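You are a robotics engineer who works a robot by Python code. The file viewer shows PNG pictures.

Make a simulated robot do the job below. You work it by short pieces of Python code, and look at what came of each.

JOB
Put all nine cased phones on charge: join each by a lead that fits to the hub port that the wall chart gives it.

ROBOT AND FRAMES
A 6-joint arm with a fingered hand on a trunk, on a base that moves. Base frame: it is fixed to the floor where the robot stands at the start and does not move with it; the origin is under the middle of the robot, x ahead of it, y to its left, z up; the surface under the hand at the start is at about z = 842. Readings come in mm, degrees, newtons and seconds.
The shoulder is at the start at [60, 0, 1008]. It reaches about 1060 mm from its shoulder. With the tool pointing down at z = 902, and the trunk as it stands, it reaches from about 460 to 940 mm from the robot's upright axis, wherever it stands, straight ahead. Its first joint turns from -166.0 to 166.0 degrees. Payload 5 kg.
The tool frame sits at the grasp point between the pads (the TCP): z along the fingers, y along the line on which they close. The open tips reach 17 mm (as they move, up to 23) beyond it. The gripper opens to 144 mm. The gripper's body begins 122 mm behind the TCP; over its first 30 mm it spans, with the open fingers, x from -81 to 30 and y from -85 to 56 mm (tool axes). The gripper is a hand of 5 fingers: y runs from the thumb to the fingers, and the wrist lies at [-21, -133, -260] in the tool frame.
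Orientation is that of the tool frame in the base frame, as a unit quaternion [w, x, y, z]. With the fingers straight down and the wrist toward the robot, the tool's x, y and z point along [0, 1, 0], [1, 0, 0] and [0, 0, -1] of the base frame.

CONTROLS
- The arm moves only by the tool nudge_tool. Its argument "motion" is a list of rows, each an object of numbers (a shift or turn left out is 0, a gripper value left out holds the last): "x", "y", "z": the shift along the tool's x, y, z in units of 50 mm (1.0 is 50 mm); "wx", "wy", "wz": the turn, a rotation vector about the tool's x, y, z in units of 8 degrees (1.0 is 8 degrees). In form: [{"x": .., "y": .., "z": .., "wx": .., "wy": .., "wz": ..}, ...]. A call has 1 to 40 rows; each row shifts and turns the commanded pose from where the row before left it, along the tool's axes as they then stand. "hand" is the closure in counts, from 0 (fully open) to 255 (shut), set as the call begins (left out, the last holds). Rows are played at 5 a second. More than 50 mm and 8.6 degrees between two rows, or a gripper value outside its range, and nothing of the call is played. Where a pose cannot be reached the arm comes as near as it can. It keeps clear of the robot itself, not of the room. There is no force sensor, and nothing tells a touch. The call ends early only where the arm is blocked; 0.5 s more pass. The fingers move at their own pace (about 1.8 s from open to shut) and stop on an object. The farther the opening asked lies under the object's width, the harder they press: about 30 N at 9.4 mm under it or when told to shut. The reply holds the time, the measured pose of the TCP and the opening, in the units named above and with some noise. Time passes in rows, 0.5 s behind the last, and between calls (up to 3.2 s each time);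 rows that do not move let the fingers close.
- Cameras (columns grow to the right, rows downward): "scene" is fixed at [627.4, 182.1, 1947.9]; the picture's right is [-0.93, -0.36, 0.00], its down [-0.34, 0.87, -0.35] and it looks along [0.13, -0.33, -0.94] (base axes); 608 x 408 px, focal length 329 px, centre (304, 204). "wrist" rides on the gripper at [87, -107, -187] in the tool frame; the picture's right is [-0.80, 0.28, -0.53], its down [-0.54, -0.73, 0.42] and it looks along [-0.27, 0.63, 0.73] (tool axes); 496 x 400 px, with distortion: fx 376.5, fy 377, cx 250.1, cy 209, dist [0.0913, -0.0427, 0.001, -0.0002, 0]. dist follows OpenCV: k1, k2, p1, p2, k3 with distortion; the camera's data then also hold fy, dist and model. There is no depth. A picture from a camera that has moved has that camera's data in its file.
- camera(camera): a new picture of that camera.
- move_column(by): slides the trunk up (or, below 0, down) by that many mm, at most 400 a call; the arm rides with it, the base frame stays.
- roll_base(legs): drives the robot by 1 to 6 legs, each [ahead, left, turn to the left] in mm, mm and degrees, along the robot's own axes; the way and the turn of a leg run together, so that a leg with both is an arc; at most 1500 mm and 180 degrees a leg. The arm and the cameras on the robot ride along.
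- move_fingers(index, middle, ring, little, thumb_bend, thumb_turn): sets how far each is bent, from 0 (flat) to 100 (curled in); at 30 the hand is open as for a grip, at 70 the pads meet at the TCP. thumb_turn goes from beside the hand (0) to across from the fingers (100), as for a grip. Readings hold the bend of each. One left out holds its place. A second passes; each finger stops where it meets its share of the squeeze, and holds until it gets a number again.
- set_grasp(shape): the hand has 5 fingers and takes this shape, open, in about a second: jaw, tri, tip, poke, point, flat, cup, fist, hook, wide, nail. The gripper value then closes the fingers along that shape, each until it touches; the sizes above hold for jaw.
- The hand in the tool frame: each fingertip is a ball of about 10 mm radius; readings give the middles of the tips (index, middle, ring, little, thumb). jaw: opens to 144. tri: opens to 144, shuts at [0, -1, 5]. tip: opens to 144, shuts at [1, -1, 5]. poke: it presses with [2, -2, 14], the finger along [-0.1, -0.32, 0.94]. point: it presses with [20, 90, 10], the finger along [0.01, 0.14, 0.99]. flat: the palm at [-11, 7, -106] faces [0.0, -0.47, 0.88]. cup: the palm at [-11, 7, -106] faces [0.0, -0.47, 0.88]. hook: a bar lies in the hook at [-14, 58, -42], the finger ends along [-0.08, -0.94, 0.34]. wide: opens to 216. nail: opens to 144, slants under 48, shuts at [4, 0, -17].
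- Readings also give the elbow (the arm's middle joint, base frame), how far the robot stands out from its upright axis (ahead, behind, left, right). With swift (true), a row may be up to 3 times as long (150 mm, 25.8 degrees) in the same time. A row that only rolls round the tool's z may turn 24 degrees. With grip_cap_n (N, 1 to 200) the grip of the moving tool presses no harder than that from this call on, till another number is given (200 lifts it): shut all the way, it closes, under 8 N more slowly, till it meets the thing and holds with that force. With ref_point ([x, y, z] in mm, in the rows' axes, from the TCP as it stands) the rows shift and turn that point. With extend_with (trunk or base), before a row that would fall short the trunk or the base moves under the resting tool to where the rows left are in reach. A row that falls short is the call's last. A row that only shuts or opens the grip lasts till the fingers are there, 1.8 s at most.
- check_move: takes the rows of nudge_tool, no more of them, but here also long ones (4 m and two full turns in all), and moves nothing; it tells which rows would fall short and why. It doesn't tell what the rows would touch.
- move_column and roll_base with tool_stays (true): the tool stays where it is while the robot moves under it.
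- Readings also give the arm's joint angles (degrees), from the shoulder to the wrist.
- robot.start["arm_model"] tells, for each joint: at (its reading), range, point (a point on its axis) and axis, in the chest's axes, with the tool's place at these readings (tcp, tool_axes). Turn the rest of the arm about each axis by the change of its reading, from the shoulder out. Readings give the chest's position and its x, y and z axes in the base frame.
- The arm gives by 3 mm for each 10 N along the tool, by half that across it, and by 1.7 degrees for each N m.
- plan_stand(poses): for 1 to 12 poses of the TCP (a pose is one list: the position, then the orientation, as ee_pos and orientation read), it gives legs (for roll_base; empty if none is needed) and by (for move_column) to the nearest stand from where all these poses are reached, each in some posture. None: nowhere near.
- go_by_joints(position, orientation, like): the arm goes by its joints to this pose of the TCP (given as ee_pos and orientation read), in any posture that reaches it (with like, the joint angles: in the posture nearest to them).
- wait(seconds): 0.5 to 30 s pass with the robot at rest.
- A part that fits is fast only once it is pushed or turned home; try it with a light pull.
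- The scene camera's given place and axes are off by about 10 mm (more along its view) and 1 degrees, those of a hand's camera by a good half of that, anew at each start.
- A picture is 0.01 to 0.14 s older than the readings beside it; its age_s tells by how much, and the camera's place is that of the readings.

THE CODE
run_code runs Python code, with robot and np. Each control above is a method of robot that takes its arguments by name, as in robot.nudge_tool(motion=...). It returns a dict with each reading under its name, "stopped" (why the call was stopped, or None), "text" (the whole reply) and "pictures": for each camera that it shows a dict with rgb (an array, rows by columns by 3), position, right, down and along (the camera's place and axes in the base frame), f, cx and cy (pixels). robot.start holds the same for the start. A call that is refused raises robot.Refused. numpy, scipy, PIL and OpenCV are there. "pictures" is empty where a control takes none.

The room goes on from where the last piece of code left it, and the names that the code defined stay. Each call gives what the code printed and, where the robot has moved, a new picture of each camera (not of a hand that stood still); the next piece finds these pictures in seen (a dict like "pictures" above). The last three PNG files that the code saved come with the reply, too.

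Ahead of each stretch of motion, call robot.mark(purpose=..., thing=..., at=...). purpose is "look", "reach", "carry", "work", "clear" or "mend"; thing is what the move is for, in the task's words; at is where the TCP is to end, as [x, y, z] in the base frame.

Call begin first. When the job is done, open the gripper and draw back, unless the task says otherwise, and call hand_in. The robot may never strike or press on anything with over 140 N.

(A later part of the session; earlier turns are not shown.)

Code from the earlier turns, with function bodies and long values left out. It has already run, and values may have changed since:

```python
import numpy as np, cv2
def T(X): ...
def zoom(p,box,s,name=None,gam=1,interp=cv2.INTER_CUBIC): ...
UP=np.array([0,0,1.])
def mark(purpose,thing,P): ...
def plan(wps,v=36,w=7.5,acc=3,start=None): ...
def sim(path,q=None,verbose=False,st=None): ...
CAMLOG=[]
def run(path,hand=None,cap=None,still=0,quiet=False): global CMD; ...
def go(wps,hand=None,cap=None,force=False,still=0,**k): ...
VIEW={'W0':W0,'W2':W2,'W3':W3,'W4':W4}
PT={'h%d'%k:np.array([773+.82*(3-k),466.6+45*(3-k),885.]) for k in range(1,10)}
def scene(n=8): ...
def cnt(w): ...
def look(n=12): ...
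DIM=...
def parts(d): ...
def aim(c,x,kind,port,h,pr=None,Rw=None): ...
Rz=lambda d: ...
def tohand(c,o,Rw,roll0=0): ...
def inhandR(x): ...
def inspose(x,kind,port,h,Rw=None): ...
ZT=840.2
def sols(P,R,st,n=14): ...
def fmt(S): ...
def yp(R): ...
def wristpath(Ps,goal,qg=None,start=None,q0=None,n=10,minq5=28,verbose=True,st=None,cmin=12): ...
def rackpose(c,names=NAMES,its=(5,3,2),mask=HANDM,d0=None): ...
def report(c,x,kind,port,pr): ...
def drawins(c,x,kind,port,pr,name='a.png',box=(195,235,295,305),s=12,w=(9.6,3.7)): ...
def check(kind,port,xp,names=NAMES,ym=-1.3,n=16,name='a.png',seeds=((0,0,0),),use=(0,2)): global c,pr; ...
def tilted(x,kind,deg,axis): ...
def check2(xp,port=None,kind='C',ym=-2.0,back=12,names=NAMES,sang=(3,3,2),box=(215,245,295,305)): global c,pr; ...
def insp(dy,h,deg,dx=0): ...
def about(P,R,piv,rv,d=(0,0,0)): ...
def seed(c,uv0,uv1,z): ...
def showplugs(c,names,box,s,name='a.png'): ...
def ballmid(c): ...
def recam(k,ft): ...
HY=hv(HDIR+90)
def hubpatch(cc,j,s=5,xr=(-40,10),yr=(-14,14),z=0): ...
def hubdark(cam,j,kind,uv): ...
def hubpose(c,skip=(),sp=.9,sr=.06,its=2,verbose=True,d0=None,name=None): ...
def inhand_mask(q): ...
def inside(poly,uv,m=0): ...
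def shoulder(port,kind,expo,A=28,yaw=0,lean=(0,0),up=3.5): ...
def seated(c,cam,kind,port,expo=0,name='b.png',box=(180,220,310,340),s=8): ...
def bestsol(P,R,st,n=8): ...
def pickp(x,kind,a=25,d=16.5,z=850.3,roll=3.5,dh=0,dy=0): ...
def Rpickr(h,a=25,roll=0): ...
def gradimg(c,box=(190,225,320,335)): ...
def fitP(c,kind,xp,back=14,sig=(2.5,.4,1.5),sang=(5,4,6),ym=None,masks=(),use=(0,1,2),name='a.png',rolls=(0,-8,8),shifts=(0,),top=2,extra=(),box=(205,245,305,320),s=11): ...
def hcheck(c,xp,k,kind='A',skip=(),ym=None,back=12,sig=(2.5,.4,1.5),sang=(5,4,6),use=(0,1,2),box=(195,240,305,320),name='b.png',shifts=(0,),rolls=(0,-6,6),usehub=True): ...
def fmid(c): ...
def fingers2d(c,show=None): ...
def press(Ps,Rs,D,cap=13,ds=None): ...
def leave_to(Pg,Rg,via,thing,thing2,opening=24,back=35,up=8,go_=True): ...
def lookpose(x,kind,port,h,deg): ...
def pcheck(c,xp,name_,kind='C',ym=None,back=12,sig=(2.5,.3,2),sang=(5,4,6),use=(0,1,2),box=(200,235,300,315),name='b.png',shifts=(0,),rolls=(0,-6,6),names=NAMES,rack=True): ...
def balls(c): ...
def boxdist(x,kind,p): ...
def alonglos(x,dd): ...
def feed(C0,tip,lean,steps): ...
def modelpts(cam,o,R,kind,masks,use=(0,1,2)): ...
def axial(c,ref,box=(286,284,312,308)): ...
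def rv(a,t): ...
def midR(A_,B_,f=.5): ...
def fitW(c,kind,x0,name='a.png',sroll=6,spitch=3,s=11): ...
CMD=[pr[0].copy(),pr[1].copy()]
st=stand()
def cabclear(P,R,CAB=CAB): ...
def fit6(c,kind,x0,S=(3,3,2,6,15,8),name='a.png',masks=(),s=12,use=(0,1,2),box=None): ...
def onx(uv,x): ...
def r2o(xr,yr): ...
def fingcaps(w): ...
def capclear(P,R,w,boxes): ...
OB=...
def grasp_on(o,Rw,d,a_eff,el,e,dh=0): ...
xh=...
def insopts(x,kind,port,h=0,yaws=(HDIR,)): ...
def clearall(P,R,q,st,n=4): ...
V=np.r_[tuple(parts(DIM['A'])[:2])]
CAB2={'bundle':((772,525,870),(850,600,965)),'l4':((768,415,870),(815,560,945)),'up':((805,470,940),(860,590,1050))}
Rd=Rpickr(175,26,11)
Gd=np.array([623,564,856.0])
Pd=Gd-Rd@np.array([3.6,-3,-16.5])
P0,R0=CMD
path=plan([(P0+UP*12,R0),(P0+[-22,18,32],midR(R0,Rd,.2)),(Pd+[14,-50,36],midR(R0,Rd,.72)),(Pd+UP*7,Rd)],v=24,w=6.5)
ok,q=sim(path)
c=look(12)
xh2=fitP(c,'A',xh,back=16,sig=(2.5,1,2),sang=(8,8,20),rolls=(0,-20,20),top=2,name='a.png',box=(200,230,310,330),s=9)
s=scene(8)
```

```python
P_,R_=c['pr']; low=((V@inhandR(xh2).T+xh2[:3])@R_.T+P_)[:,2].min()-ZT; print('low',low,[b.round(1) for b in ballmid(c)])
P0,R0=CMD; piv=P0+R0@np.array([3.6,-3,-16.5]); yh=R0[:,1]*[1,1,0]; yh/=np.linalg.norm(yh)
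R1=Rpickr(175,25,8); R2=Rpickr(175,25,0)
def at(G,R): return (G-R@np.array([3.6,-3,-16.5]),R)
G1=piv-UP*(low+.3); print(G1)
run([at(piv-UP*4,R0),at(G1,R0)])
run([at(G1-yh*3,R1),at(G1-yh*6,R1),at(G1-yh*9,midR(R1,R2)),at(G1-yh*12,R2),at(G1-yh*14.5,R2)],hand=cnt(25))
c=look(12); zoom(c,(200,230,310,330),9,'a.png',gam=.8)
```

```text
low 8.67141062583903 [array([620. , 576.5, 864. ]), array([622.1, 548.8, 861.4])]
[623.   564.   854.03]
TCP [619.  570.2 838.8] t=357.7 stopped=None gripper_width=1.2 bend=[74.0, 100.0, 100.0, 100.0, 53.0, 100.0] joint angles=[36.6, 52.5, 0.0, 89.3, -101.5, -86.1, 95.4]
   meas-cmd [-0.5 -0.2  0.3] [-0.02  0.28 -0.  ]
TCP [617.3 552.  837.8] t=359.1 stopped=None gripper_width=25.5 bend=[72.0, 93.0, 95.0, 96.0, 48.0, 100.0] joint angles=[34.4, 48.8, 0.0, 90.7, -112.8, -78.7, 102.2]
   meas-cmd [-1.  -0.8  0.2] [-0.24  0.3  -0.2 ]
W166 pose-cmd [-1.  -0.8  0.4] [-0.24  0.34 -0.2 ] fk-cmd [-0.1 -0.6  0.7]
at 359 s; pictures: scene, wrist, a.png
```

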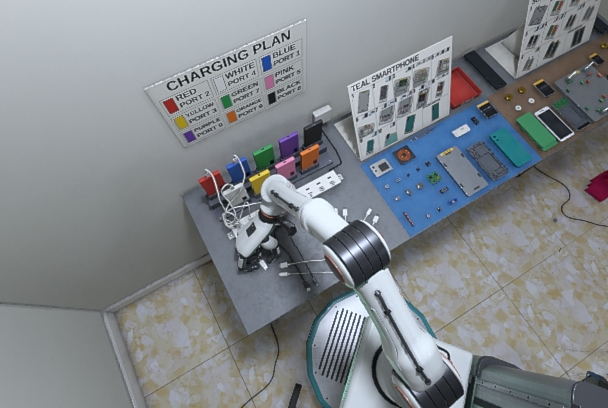

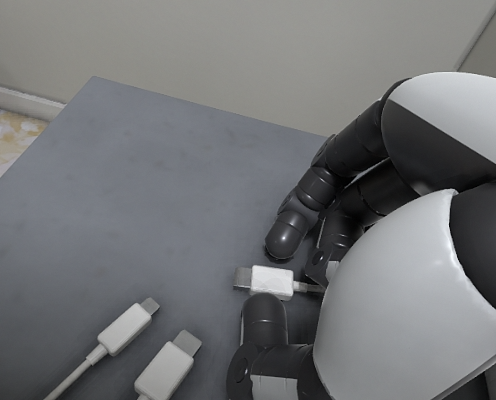

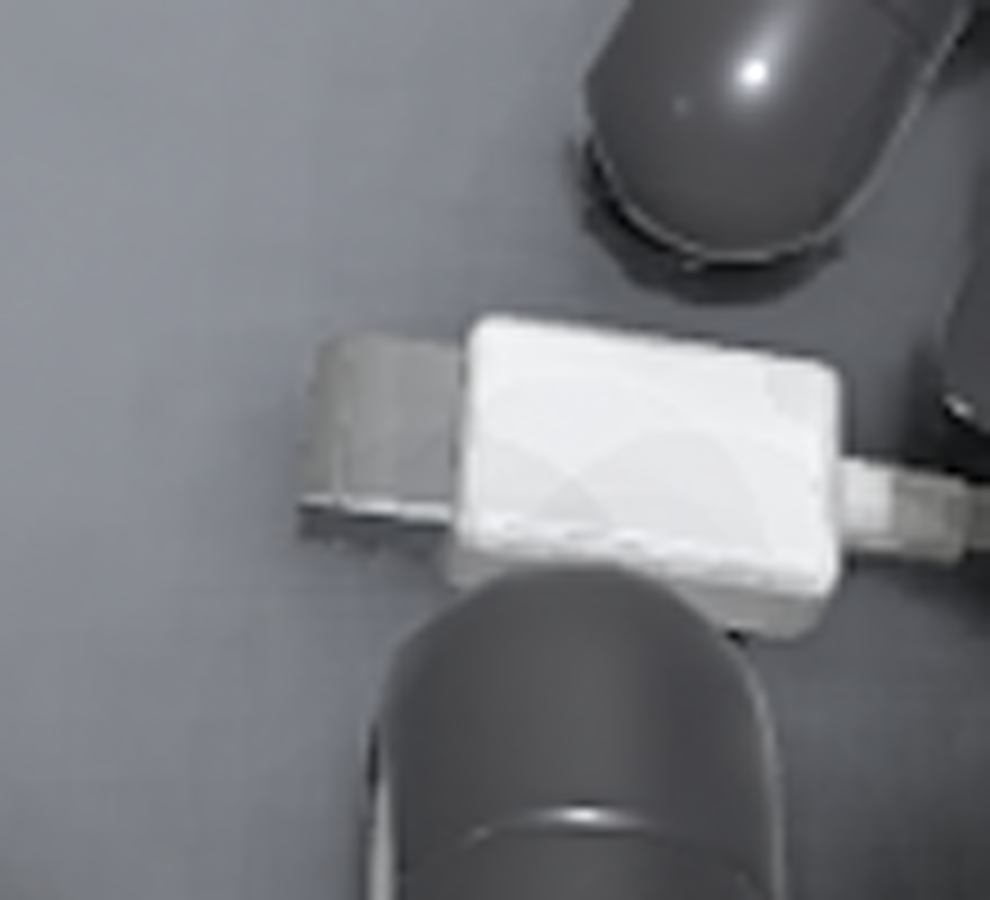

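```python
g=seed(c,(252,277.5),(293,283),8.3); x,(o,Rw)=fitW(c,'A',[*g,0,0],s=9)
print(tohand(c,o,Rw).round(1), c['ft'])
Pk,Rk=pickp(x,'A',a=25,d=17,z=850.2,roll=0); print(Pk-CMD[0], capclear(Pk,Rk,25,OB), Rk.T@(Pk-c['pr'][0]))
```

```text
bench fit 76.5 [ 610.8  550.5 -173.3    1.1   -1.7]
[  8.4  -2.2  -3.1  27.1 -11.9   0. ] [[3.2, 23.2, -14.6], [-13.8, -5.5, -67.6], [-34.8, -10.0, -78.8], [-52.5, -12.0, -88.0], [3.5, -24.0, -17.5]]
[ 5.54 -0.6  -4.19] [(-0.8, 2, 'bench'), (-0.5, 0, 'bench'), (2.7, 5, 'bench')] [-7.86 -0.6   1.42]
at 359 s; pictures: a.png
```

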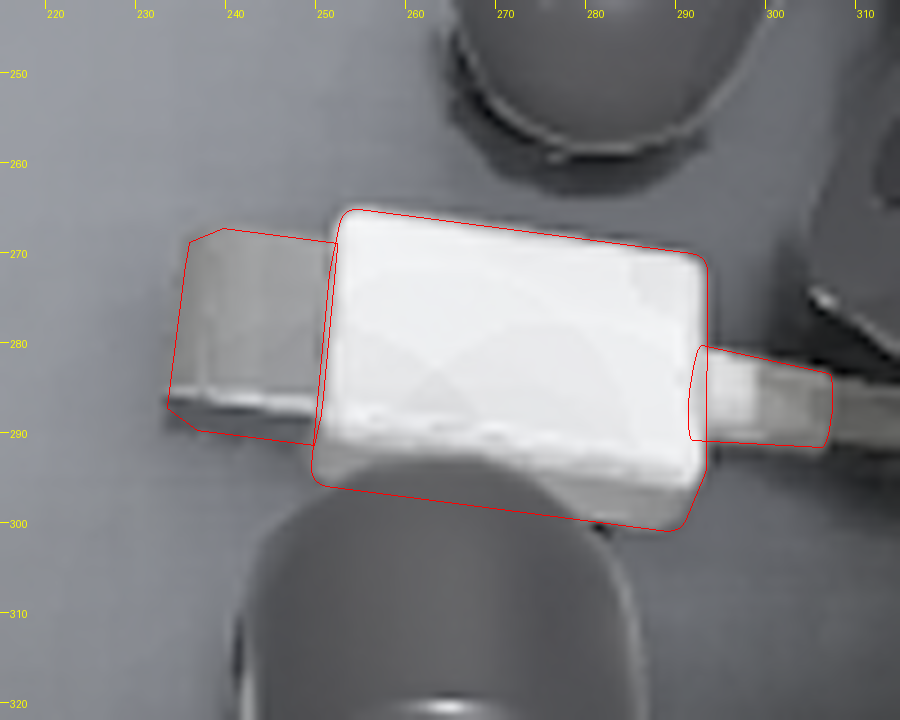

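```python
Pk,Rk=pickp(x,'A',a=25,d=17,z=850.2,roll=0,dh=-4); off=c['cmd'][0]-c['pr'][0]; print(cabclear(Pk,Rk,CAB2))
mark('reach','lead 3 hub plug',Pk)
go([(Pk+[0,.4,0],Rk)],v=6,w=4)
run([tuple(CMD)],hand=255,cap=12,still=1)
c=look(12); x,(o,Rw)=fitW(c,'A',x,s=9); xb=tohand(c,o,Rw,x[3]); print(xb.round(1),c['ft'],balls(c).round(1),[round(boxdist(xb,'A',b),1) for b in balls(c)])
```

```text
(11, 'palm', 'l4')
  sim: rows 4 err 0.0 jump 2 margin 49 q5 80..85 clear 9 ('curl2', 'table') q [  33.   53.    0.   84. -115.  -85.  103.]
TCP [623.  552.6 835.4] t=360.2 stopped=None gripper_width=25.6 bend=[72.0, 93.0, 95.0, 96.0, 48.0, 100.0] joint angles=[32.9, 52.3, 0.0, 84.2, -114.7, -85.2, 103.2]
   meas-cmd [-0.9 -0.3  2. ] [-0.17  0.42  0.06]
TCP [623.1 552.4 835.4] t=361.1 stopped=None gripper_width=12.5 bend=[73.0, 93.0, 95.0, 96.0, 51.0, 100.0] joint angles=[32.9, 52.3, 0.0, 84.2, -114.8, -85.1, 103.3]
   meas-cmd [-0.7 -0.5  2. ] [-0.29  0.37 -0.02]
W167 pose-cmd [-0.6 -0.8  1.9] [-0.23  0.39  0.  ] fk-cmd [ 0.8 -0.3  2.5]
   bench fit 23.4 [ 612.6  551.  -173.1    2.2   -1.6]
[13.6 -0.6 -3.8 27.  -4.2  2.2] [[4.7, 15.6, -16.7], [-13.8, -5.5, -67.6], [-34.8, -10.0, -78.8], [-52.5, -12.0, -88.0], [3.2, -19.3, -18.2]] [[  4.9  13.7 -16.7]
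 [  3.7 -18.3 -18.2]] [np.float64(7.0), np.float64(12.1)]
at 361 s; pictures: scene, wrist, a.png
```

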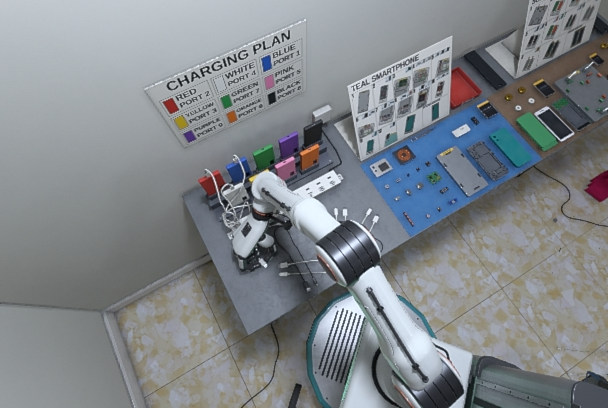

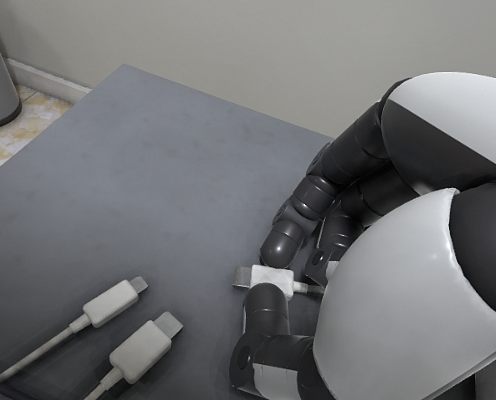

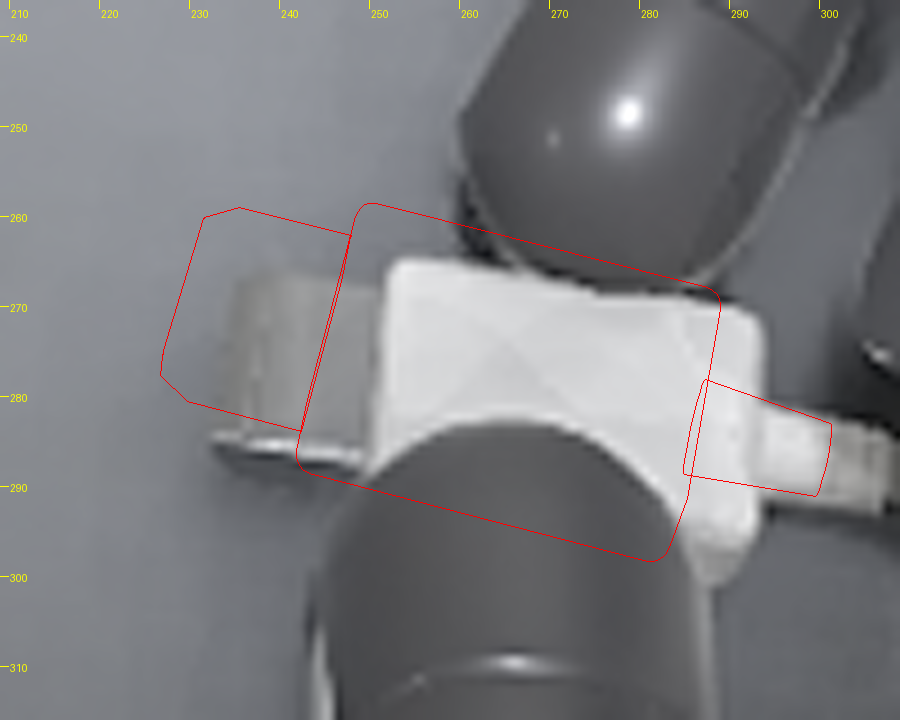

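```python
g=seed(c,(251.5,277),(293,283),8.3); x,(o,Rw)=fitW(c,'A',[*g,0,0],s=9); xb=tohand(c,o,Rw,x[3]); bl=balls(c)
print(xb.round(1),bl.round(1),[round(boxdist(xb,'A',b),1) for b in bl],[(inhandR(xb).T@(b-xb[:3])).round(1) for b in bl],[b.round(1) for b in ballmid(c)])
zoom(c,(260,230,350,330),9,'b.png',gam=.6)
```

```text
bench fit 65.3 [ 616.7  548.5 -166.6   -1.3   -1.4]
[  9.9  -3.4  -5.4  26.8 -10.6  -1.3] [[  4.9  13.7 -16.7]
 [  3.7 -18.3 -18.2]] [np.float64(8.5), np.float64(10.4)] [array([-12.5,  15.2,  -7.4]), array([ -8.3, -16.6,  -9. ])] [array([625.4, 567.9, 852.3]), array([629. , 533.2, 853.2])]
at 361 s; pictures: a.png, b.png
```

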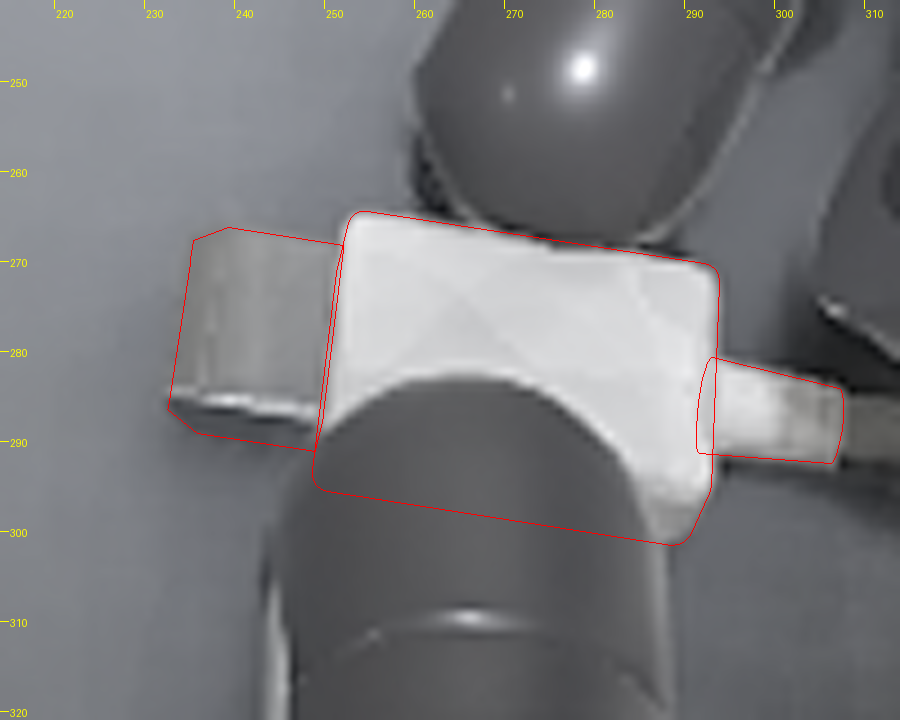

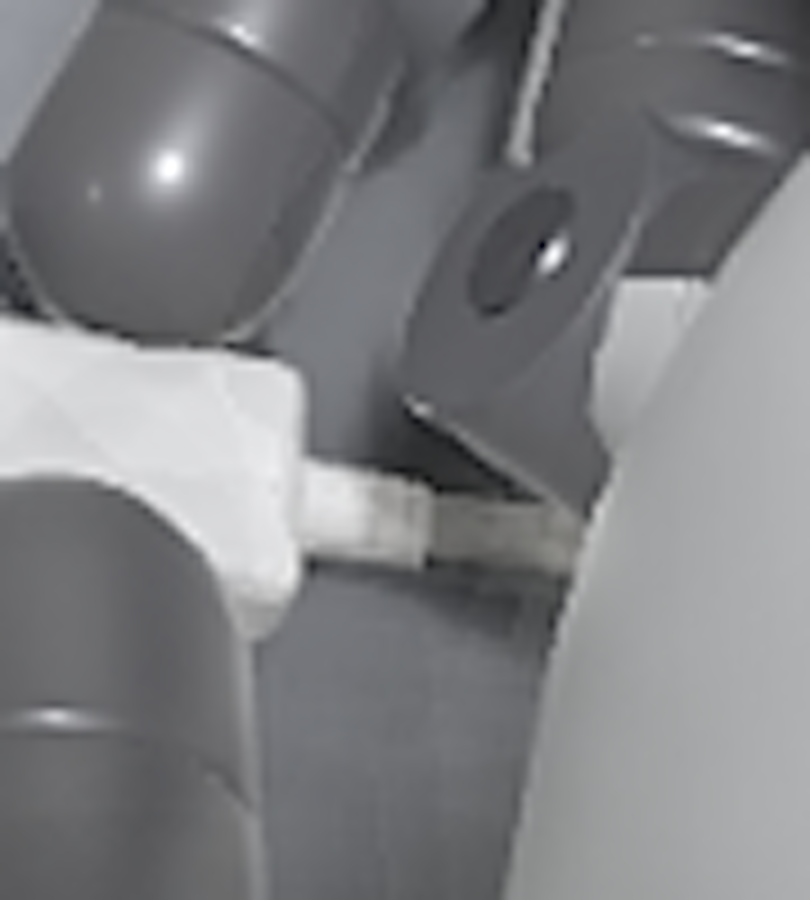

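```python
mark('mend','lead 3 hub plug',CMD[0])
run([tuple(CMD)],hand=cnt(26))
Pk,Rk=pickp([616,549,-172],'A',a=23,d=17,z=850.2+20,roll=0)
go([(CMD[0]+UP*15,midR(CMD[1],Rk,.3)),(Pk,Rk)],v=10,w=3)
c=look(12); zoom(c,(0,0,496,400),2.2,'c.png',gam=.8); print(cabclear(*CMD,CAB2))
zoom(c,(200,230,330,340),8,'a.png',gam=.8)
```

```text
TCP [623.2 552.7 835.5] t=362.4 stopped=None gripper_width=28.1 bend=[72.0, 93.0, 95.0, 96.0, 48.0, 100.0] joint angles=[32.9, 52.3, 0.0, 84.3, -114.7, -85.1, 103.2]
   meas-cmd [-0.6 -0.2  2.1] [-0.19  0.41 -0.04]
  sim: rows 5 err 0.0 jump 1 margin 48 q5 85..89 clear 13 ('curl2', 'table') q [  32.   51.    0.   82. -116.  -89.  102.]
TCP [628.5 551.1 852.6] t=363.8 stopped=None gripper_width=25.3 bend=[72.0, 93.0, 95.0, 96.0, 48.0, 100.0] joint angles=[32.2, 50.9, 0.0, 82.8, -115.9, -88.4, 102.1]
   meas-cmd [-1.1  0.  -0.6] [ 0.12 -0.01 -0.01]
W168 pose-cmd [-0.6 -1.2  0.5] [ 0.05  0.02 -0.03] fk-cmd [ 0.2 -0.8  1.1]
(10, 'palm', 'l4')
at 364 s; pictures: scene, wrist, c.png, a.png
```

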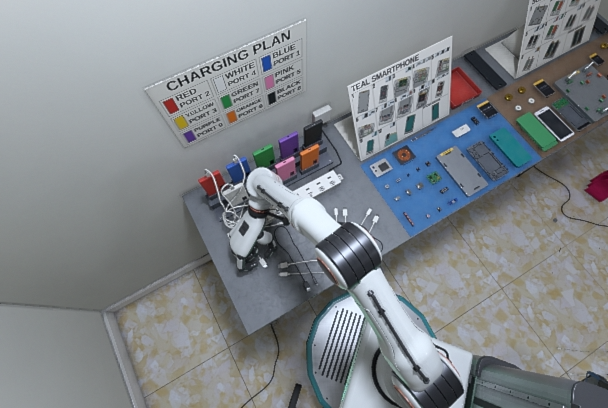

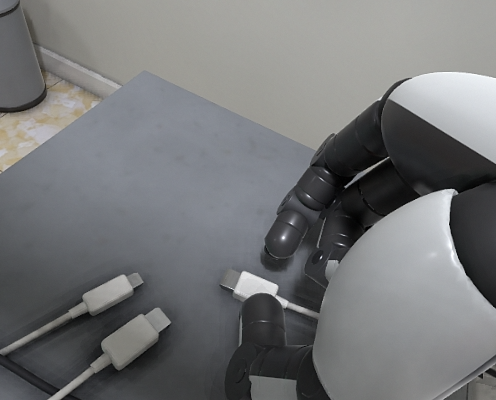

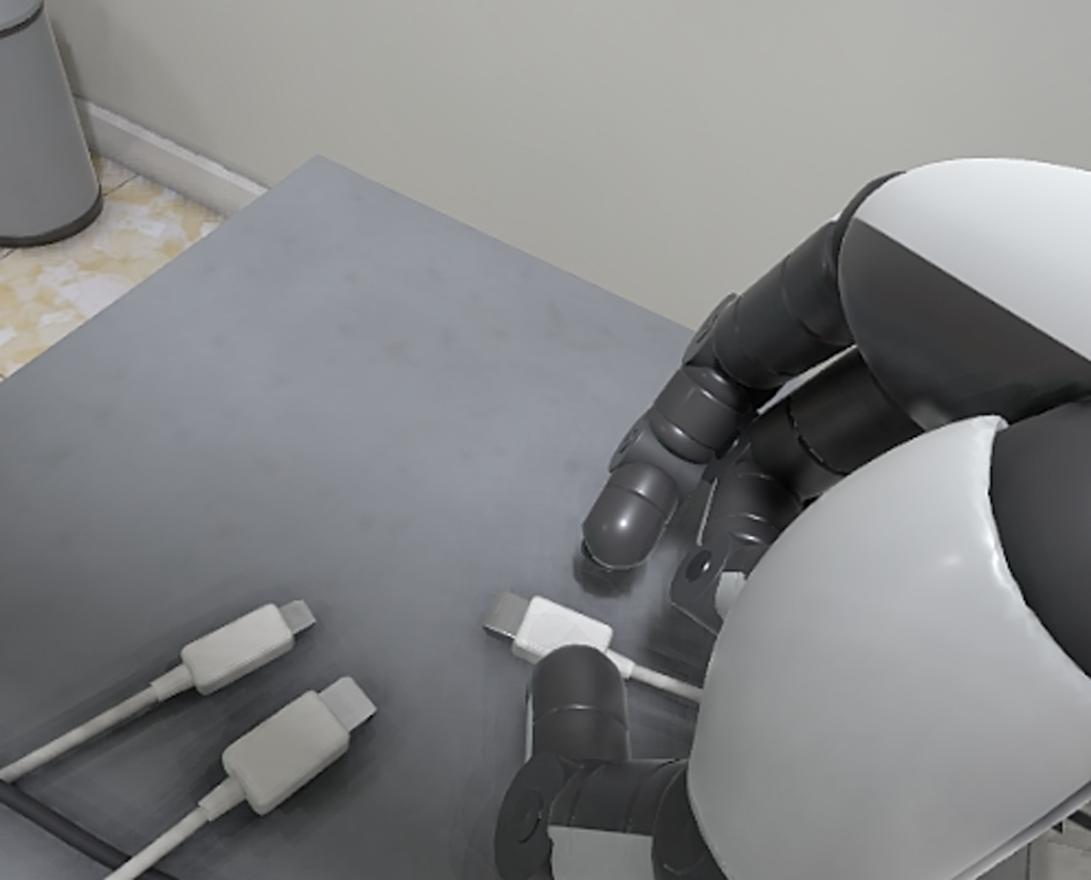

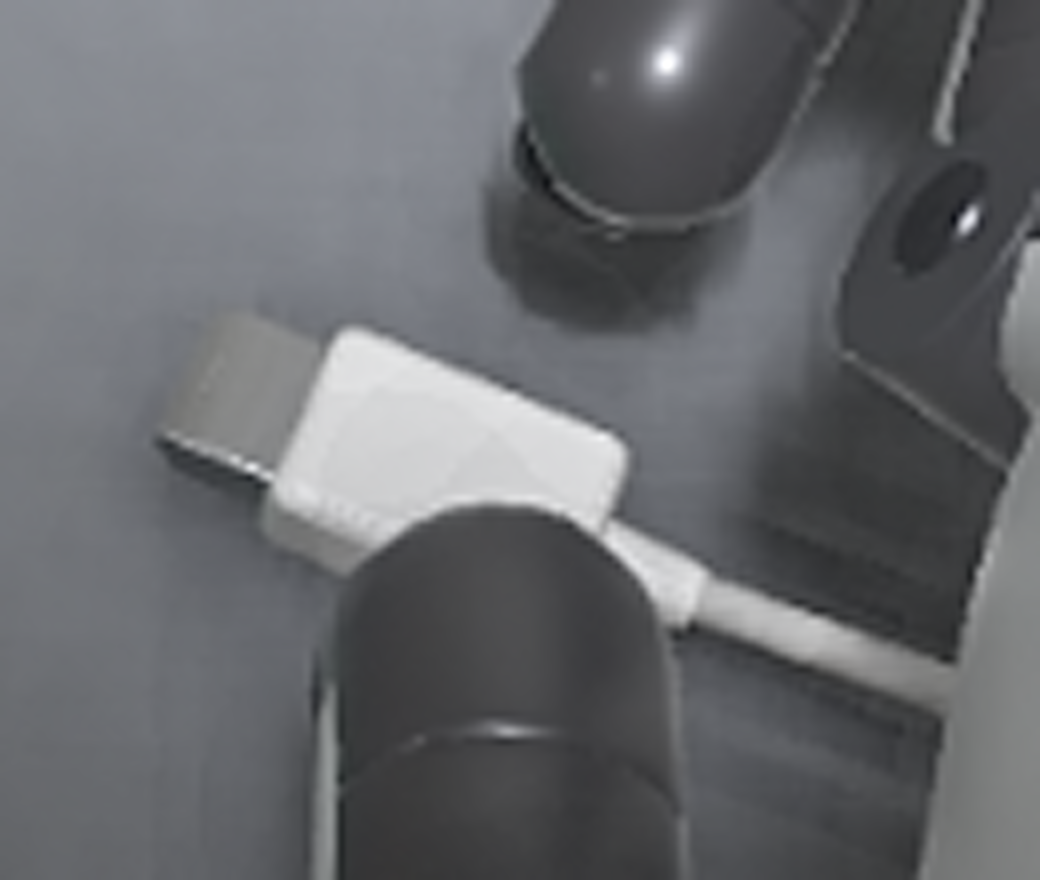

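```python
g=seed(c,(238.5,281),(276,295),8.3); x,(o,Rw)=fitW(c,'A',[*g,0,0],s=9,name='b.png')
Pk,Rk=pickp(x,'A',a=25,d=17,z=850.0,roll=0,dh=2); print(Pk-CMD[0],cabclear(Pk,Rk,CAB2))
mark('reach','lead 3 hub plug',Pk)
go([(Pk+UP*9,Rk),(Pk,Rk)],v=8,w=4)
c=look(10); x,(o,Rw)=fitW(c,'A',x,s=9); xb=tohand(c,o,Rw,x[3]); print(xb.round(1),[b.round(1) for b in ballmid(c)])
```

```text
bench fit 68.7 [ 615.6  549.  -175.1   -2.8    0.4]
[ -0.86  -0.96 -20.07] (2, 'wrist', 'up')
  sim: rows 5 err 0.0 jump 1 margin 48 q5 89..89 clear 9 ('curl2', 'table') q [  32.   54.    0.   81. -116.  -89.  103.]
TCP [628.9 549.7 834.7] t=365.2 stopped=None gripper_width=26.0 bend=[72.0, 93.0, 95.0, 96.0, 48.0, 100.0] joint angles=[32.4, 54.2, 0.0, 80.4, -115.8, -88.9, 103.5]
   meas-cmd [ 0.2 -0.5  1.5] [-0.23 -0.05  0.33]
W169 pose-cmd [ 0.3 -0.9  2. ] [-0.19 -0.05  0.34] fk-cmd [ 2.  -1.3  2.2]
   bench fit 97.0 [ 616.   549.6 -175.7   -6.4    0.5]
[15.9  1.9 -3.8 24.4  3.  -6.4] [array([629.8, 572.6, 851.8]), array([636.7, 525.6, 852.3])]
at 365 s; pictures: scene, wrist, b.png, a.png
```

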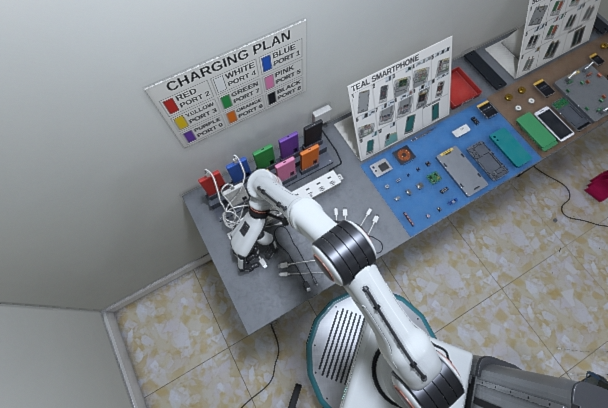

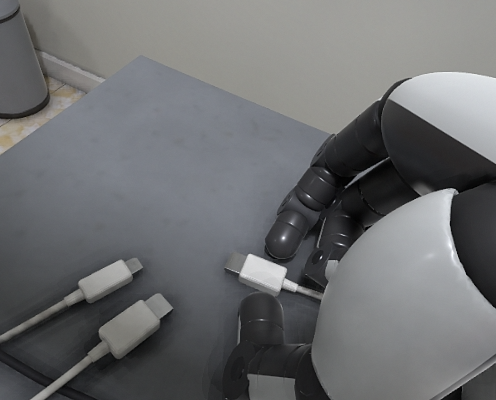

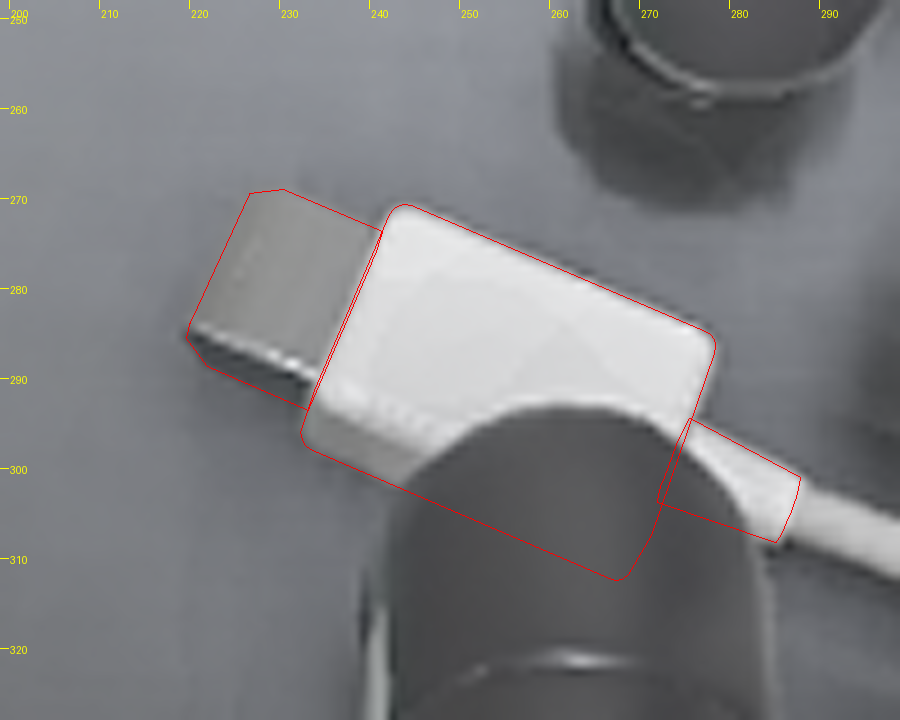

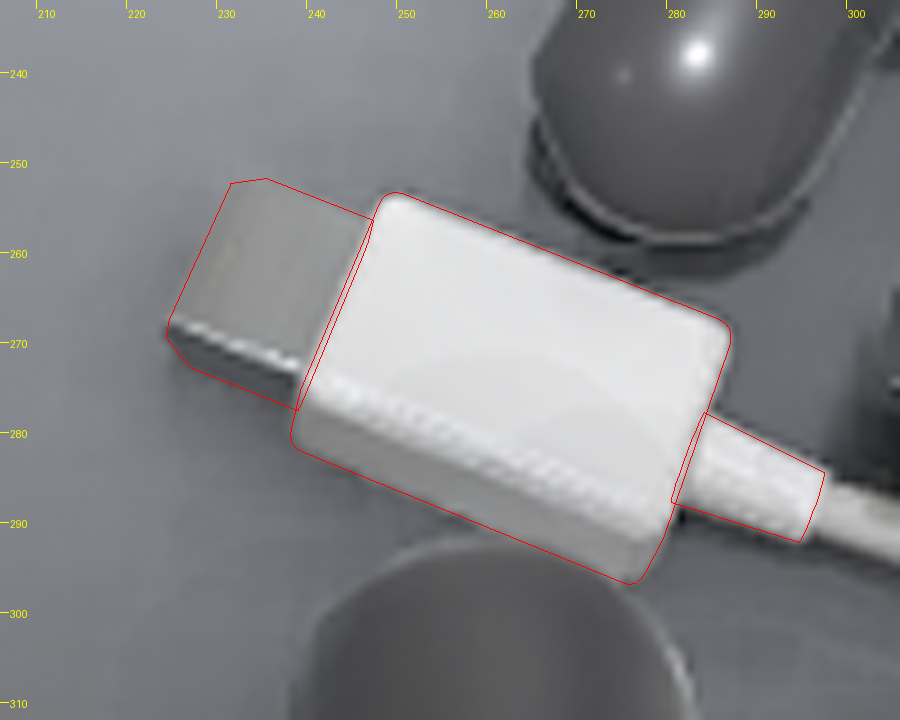

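```python
run([(CMD[0]-UP*.7,CMD[1])],hand=255,cap=12,still=2)
c=look(12); x,(o,Rw)=fitW(c,'A',x,s=9); xb=tohand(c,o,Rw,x[3]); bl=balls(c)
print(xb.round(1),bl.round(1),[round(boxdist(xb,'A',b),1) for b in bl],[(inhandR(xb).T@(b-xb[:3])).round(1) for b in bl],[b.round(1) for b in ballmid(c)])
```

```text
TCP [629.  549.1 833.2] t=366.3 stopped=None gripper_width=13.1 bend=[74.0, 94.0, 96.0, 98.0, 51.0, 100.0] joint angles=[32.3, 54.3, 0.0, 80.4, -115.8, -88.8, 103.5]
   meas-cmd [ 0.3 -1.1  0.7] [-0.23 -0.05  0.33]
W170 pose-cmd [ 0.6 -1.1  1.7] [-0.21 -0.07  0.33] fk-cmd [ 1.5 -0.3  1.9]
   bench fit 61.5 [ 615.8  545.9 -174.6   -5.4   -0.6]
[17.  -1.5 -4.  25.6  1.8 -5.4] [[  4.9  12.9 -17.2]
 [  3.9 -17.5 -18.8]] [np.float64(8.0), np.float64(8.9)] [array([-16.2,  15.5,  -5.3]), array([-18.7, -14.6,  -9.1])] [array([630.5, 563.6, 851.6]), array([636.1, 532. , 852.8])]
at 366 s; pictures: scene, wrist, a.png
```

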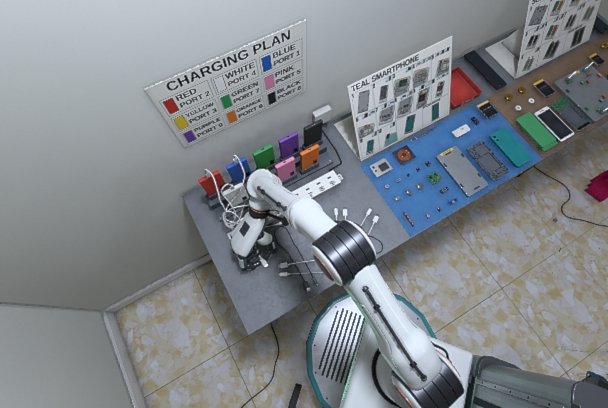

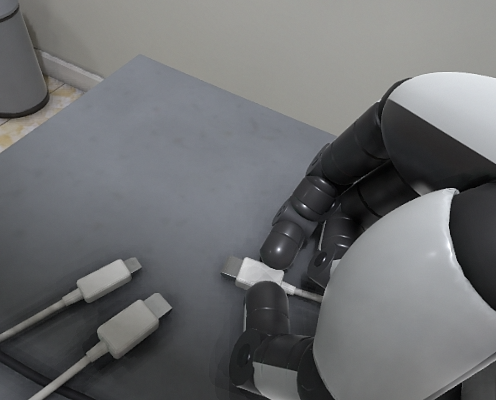

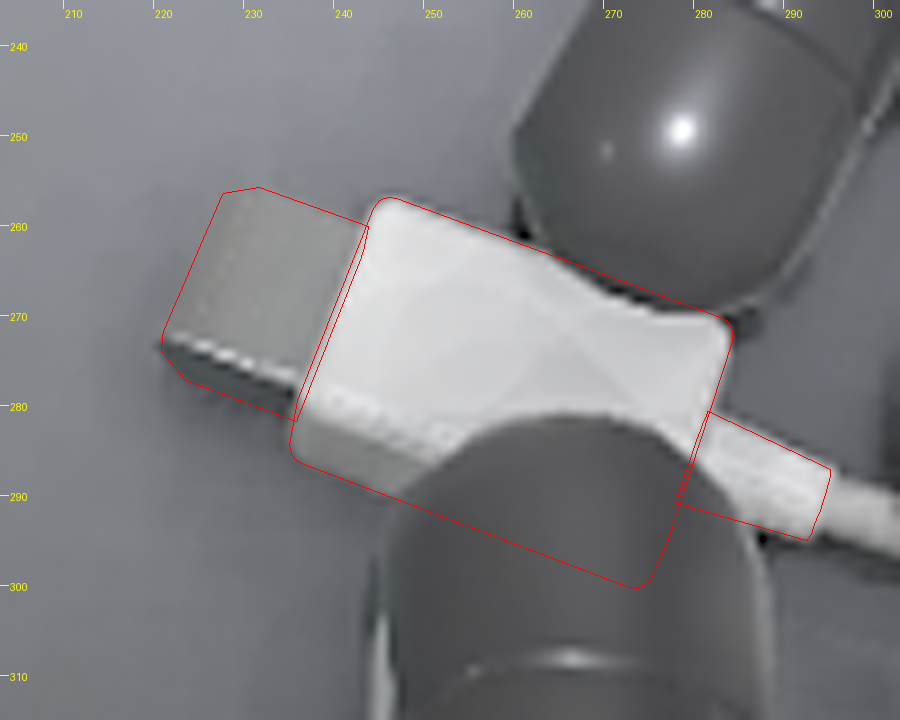

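```python
xh=xb.copy(); ym=xh[1]-12*np.sin(np.radians(xh[4])); FM0=balls(c)[:,1].mean()
for dg in (-8,8):
    Rw=lookpose(xh,'A',PT['h5'],8,dg); P,R=inspose(xh,'A',PT['h5'],8,Rw); print(dg,yp(R),fmt(sols(P,R,st)))
P,R=inspose(xh,'A',PT['h5'],-4); print(yp(R),fmt(sols(P,R,st)),capclear(P,R,12,OB))
try:
    for k in sorted(VIEW)[:0]: pass
    print([ (i,yp(l[1]).tolist()) for i,l in enumerate(CAMLOG) if abs(l[0][0]-775)<25 and 880<l[0][2]<905][-30:])
except Exception as e: print(e)
```

```text
-8 [-7. 18. -2.] [52, 39, 128, -26, -78, -49] m19 c9cam | [52, 39, 128, 110, 78, 87] m19 c9cam
8 [-6. 34. -2.] [51, 33, 123, -46, -57, -31] m24 c33knuc | [51, 33, 123, 103, 57, 119] m24 c33knuc
[-6. 26. -2.] [52, 37, 125, -34, -67, -42] m22 c17knuc | [52, 37, 125, 109, 67, 101] m22 c17knuc [(-0.6, 2, 'p4'), (-0.6, 3, 'p4'), (11.9, 2, 'hub')]
[(33, [-86.0, 41.0, -0.0]), (34, [-86.0, 41.0, -0.0]), (35, [-86.0, 41.0, -0.0]), (99, [-6.0, 33.0, 0.0]), (100, [-6.0, 33.0, 0.0]), (101, [-8.0, 30.0, 1.0]), (102, [-7.0, 19.0, -0.0]), (103, [-7.0, 19.0, -0.0]), (104, [-7.0, 21.0, -0.0]), (105, [-4.0, 22.0, -0.0]), (106, [-4.0, 22.0, -0.0]), (107, [6.0, 28.0, 0.0]), (108, [6.0, 28.0, 0.0]), (109, [6.0, 28.0, 0.0]), (110, [6.0, 28.0, 0.0]), (111, [6.0, 28.0, 0.0]), (112, [6.0, 28.0, 0.0]), (113, [6.0, 28.0, 0.0]), (114, [6.0, 28.0, 0.0]), (124, [-5.0, 33.0, 4.0]), (125, [-6.0, 30.0, 4.0]), (126, [-6.0, 28.0, 4.0]), (127, [-6.0, 28.0, 4.0]), (128, [-6.0, 28.0, 4.0]), (129, [-1.0, 28.0, 0.0]), (130, [-1.0, 28.0, 0.0]), (131, [-1.0, 28.0, 0.0]), (132, [-1.0, 28.0, 0.0]), (133, [-1.0, 28.0, 0.0]), (134, [-1.0, 28.0, 0.0])]
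at 366 s; pictures: none, as the robot has not moved
```

```python
Rw=Rz(3)@lookpose(xh,'A',PT['h5'],8,3); Pl,Rl=inspose(xh,'A',PT['h5']+[-1.5,0,0],8,Rw); print(yp(Rl))
P0,R0=CMD; st0=(P0+UP*22,R0)
W=wristpath([(640,500,915),(690,420,935)],(Pl+[-14,0,16],Rl),start=st0)
path=plan([(P0+UP*8,R0),st0]+W+[(Pl,Rl)],v=30,w=7); ok,q=sim(path); assert ok
print([cabclear(p,r,CAB2)[0] for p,r in path])
mark('carry','lead 3 hub plug',Pl); run(path)
c=look(16); zoom(c,(0,0,496,400),2.2,'c.png',gam=.8)
dy=balls(c)[:,1].mean()-FM0; print('finger shift',dy)
xh,pr,e=hcheck(c,xh,5,ym=ym+dy); print([round(boxdist(xh,'A',b),1) for b in balls(c)])
s=scene(8); zoom(s,(190,160,330,290),7,'a.png',gam=.9)
```

```text
[-3. 29. -2.]
  wristpath turn 102 (direct 87) clear 48 (15, 0) [[0, 108, 7], [-9, 90, 15], [-12, 71, 16], [-9, 53, 12], [-5, 36, 4]]
  sim: rows 19 err 0.0 jump 10 margin 17 q5 59..89 clear 15 ('curl', 'hub') q [ 53.  35.   0. 124. -44. -63. -36.]
[4, 10, 19, 32, 49, 57, 66, 75, 83, 87, 86, 74, 61, 48, 36, 25, 18, 13, 4]
TCP [781.  378.8 900.6] t=370.7 stopped=None gripper_width=8.4 bend=[74.0, 100.0, 100.0, 100.0, 52.0, 100.0] joint angles=[52.6, 34.5, 0.0, 123.7, -44.6, -62.8, -35.4]
   meas-cmd [-1.  -0.9 -0.2] [-0.25  0.45  0.14]
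W171 pose-cmd [-1.  -0.7 -0. ] [-0.23  0.47  0.19] fk-cmd [ 0.1 -0.4  1. ]
finger shift -0.28800723174090503
  hub pose [-1.4   0.11 -0.1   0.13  0.01 -0.01] +- [0.24 0.17 0.07] [('d1', np.float64(0.87), [-0.1, 0.0]), ('d2', np.float64(0.82), [-0.1, -0.0]), ('d3', np.float64(0.94), [-0.1, 0.0]), ('p3', np.float64(0.97), [0.2, -0.2]), ('d4', np.float64(0.92), [0.0, -0.1]), ('d5', np.float64(0.93), [-0.2, 0.5]), ('d6', np.float64(0.95), [0.1, -0.1]), ('p6', np.float64(0.96), [-0.3, 0.6])]
   fit 63.2 [ 15.5  -3.2  -0.5  27.1  -1.3 -10.4] tip [23.7 -3.4  3.7]
tip-port [-0.1  -3.11  7.63] lean [-2.1 -3.1] twist 8.3 pose-cmd [-2.4 -0.6 -0.1]
[np.float64(9.1), np.float64(9.3)]
at 371 s; pictures: scene, wrist, c.png, b.png, a.png
```

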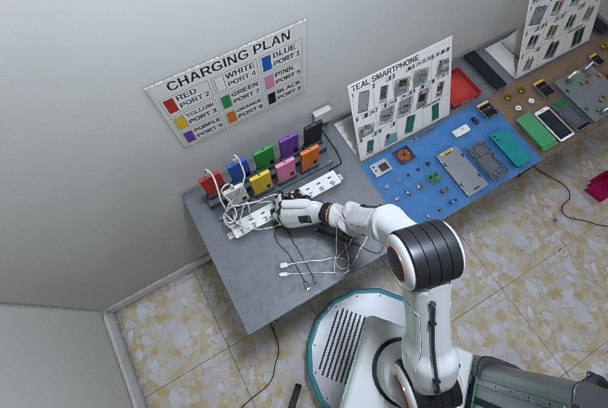

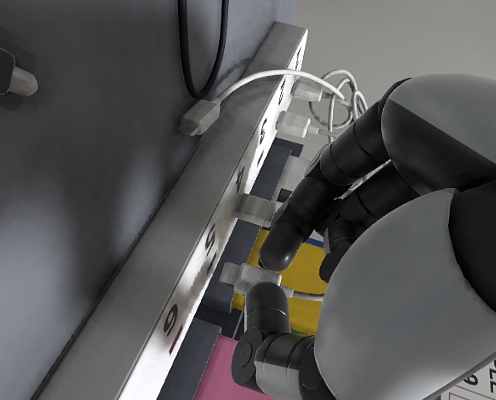

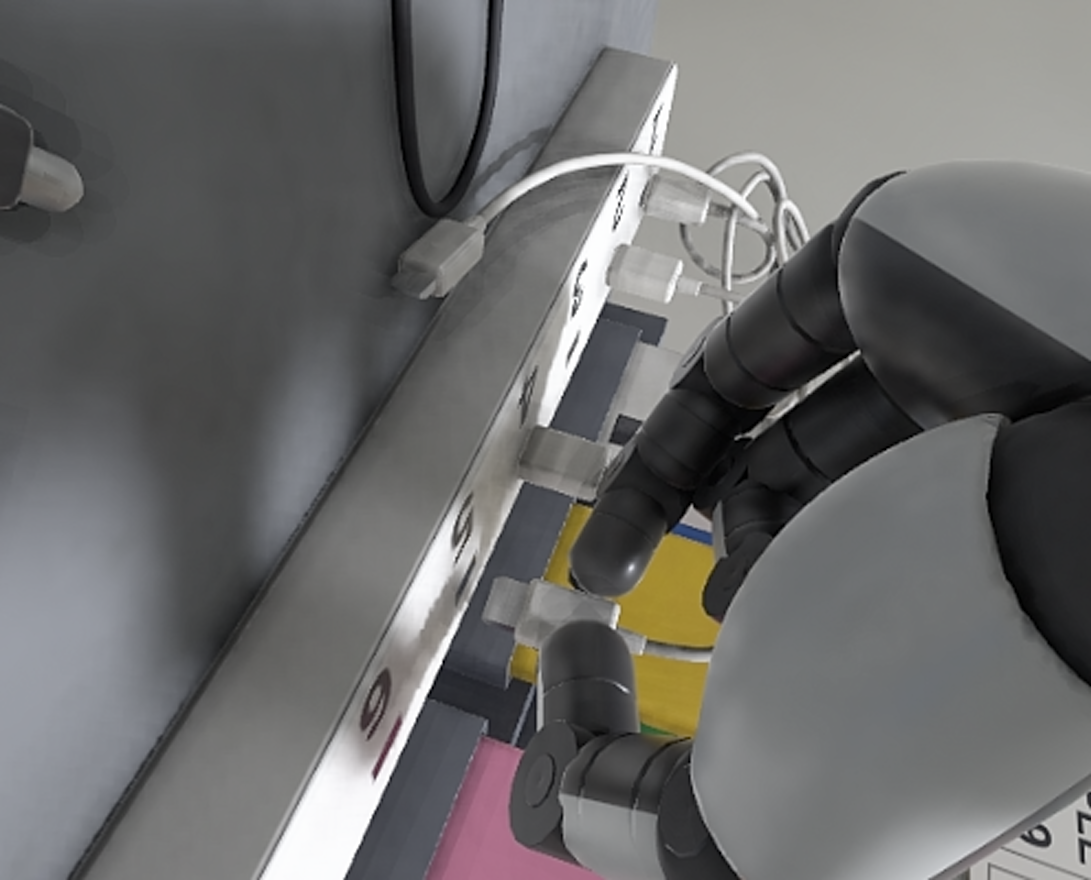

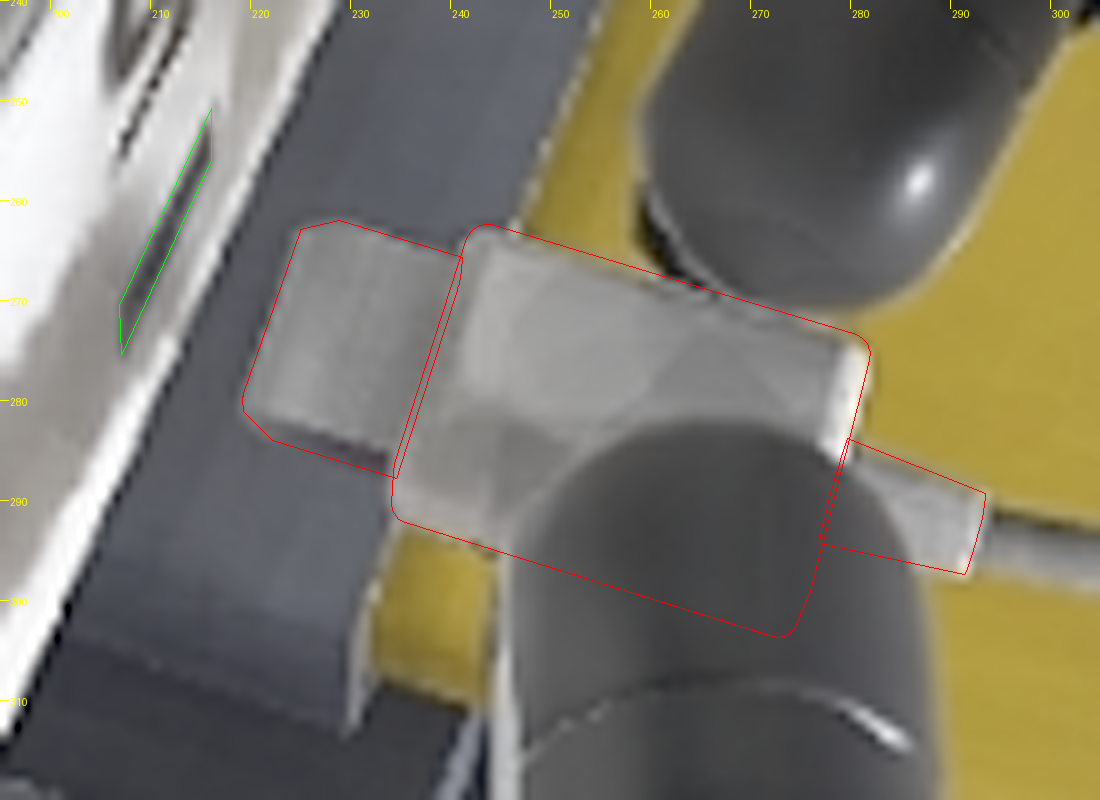

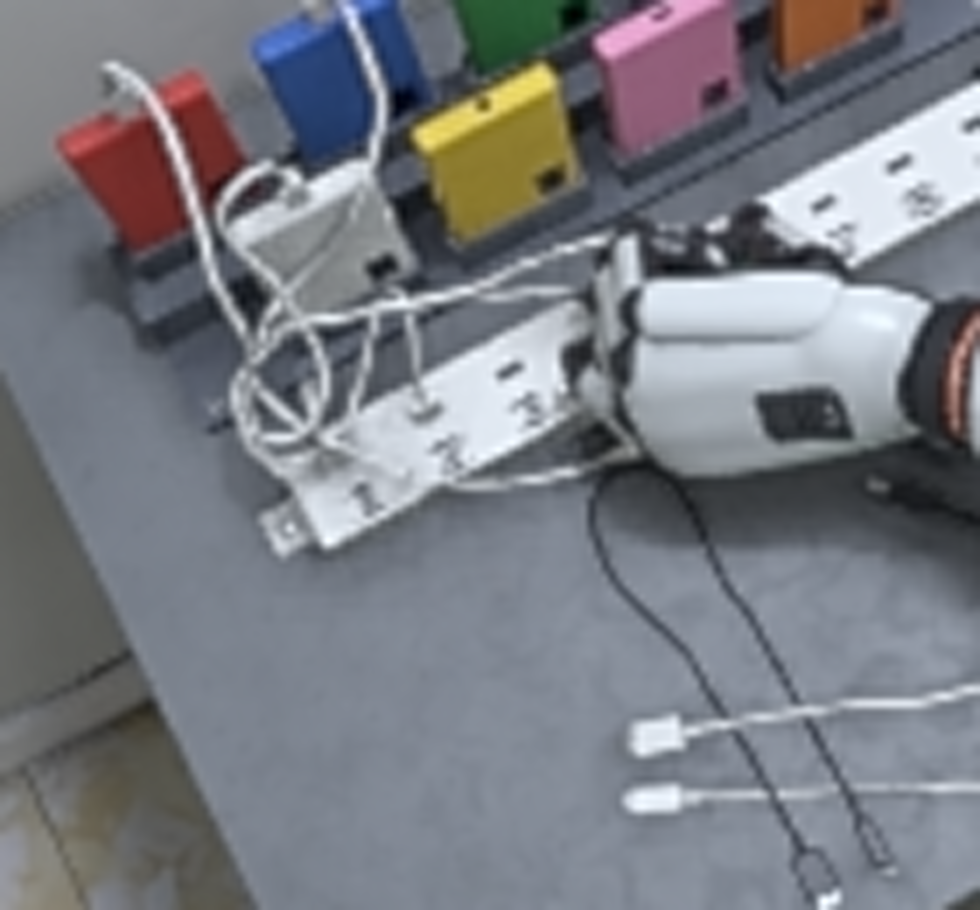

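```python
print(balls(c).round(1),c['ft'])
xa=fitP(c,'A',xh,back=12,ym=ym+dy,sig=(2.5,.2,1.5),name=None,top=1); print([round(boxdist(xa,'A',b),1) for b in balls(c)]); report(c,xa,'A',PT['h5'],pr)
xh=xa; Rw=Rz(4)@tilted(xh,'A',-2,HY*-1 if False else [0,1,0])
Pa,Ra=aim(c,xh,'A',PT['h5'],1.2,pr,Rw); print(yp(Ra),(Pa-CMD[0]).round(1),capclear(Pa-UP*5,Ra,9,OB),fmt(sols(Pa-UP*5,Ra,st)), (Rw[:2,0]*57.3).round(1))
```

```text
[[  5.1  12.  -16.5]
 [  2.9 -17.1 -17.4]] [[4.4, 14.2, -16.5], [-12.4, -3.8, -83.7], [-35.5, -5.4, -92.3], [-52.9, -8.4, -100.2], [2.9, -17.6, -17.4]]
   fit 66.1 [ 15.1  -2.6   0.5  26.7  -1.3 -12.8] tip [23.3 -2.8  4.6]
[np.float64(9.3), np.float64(10.7)]
tip-port [ 0.88 -2.6   7.54] lean [-2.5 -3.1] twist 10.7 pose-cmd [-2.4 -0.6 -0.1]
[-10.  24.   2.] [-2.5  0.6 -5.7] [(0.3, 2, 'p4'), (0.5, 3, 'p4'), (12.7, 0, 'hub')] [51, 39, 127, -26, -73, -42] m20 c14cam | [51, 39, 127, 113, 73, 97] m20 c14cam [2.  0.1]
at 371 s; pictures: none, as the robot has not moved
```

```python
xh=np.array([15.3,-2.9,0,26.9,-1.3,-11.6]); ym2=-2.6; Rw=Rz(3)@tilted(xh,'A',-2,[0,1,0])
Pa,Ra=aim(c,xh,'A',PT['h5'],1.2,pr,Rw)
mark('work','lead 3 hub plug into port 5',Pa-UP*6); go([(Pa,Ra)],v=6,w=3)
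c=look(16); xh,pr,e=hcheck(c,xh,5,ym=ym2,sig=(2.5,.25,1.5),sang=(4,3,4)); print([round(boxdist(xh,'A',b),1) for b in balls(c)],balls(c).round(1))
zoom(c,(180,170,330,320),7,'a.png',gam=.8)
```

```text
sim: rows 5 err 0.0 jump 6 margin 20 q5 64..72 clear 19 ('cam', 'table') q [ 50.  38.   0. 127. -27. -72. -42.]
TCP [778.3 378.8 894.3] t=372.2 stopped=None gripper_width=7.4 bend=[74.0, 100.0, 100.0, 100.0, 52.0, 100.0] joint angles=[51.0, 37.6, 0.0, 127.1, -28.2, -71.8, -40.9]
   meas-cmd [-1.8 -1.7 -0.7] [0.28 0.21 0.44]
W172 pose-cmd [-1.2 -1.3 -0.2] [0.3  0.23 0.45] fk-cmd [-0.6 -0.3  0.4]
  hub pose [-0.79  1.13  0.39  0.05  0.   -0.  ] +- [0.51 0.22 0.07] [('d3', np.float64(0.7), [-0.2, 0.2]), ('d6', np.float64(0.82), [0.0, 0.1]), ('p6', np.float64(0.68), [0.0, -0.1])]
   fit 58.6 [ 15.3  -3.3   0.8  26.3  -2.7 -12.4] tip [23.5 -3.7  4.8]
tip-port [ 0.98 -0.08  1.16] lean [ 1.4 -0.7] twist 4.0 pose-cmd [-2.  -0.2  0.2]
[np.float64(9.4), np.float64(11.0)] [[  4.2  13.1 -14.3]
 [  2.7 -17.4 -17.4]]
at 373 s; pictures: scene, wrist, b.png, a.png
```

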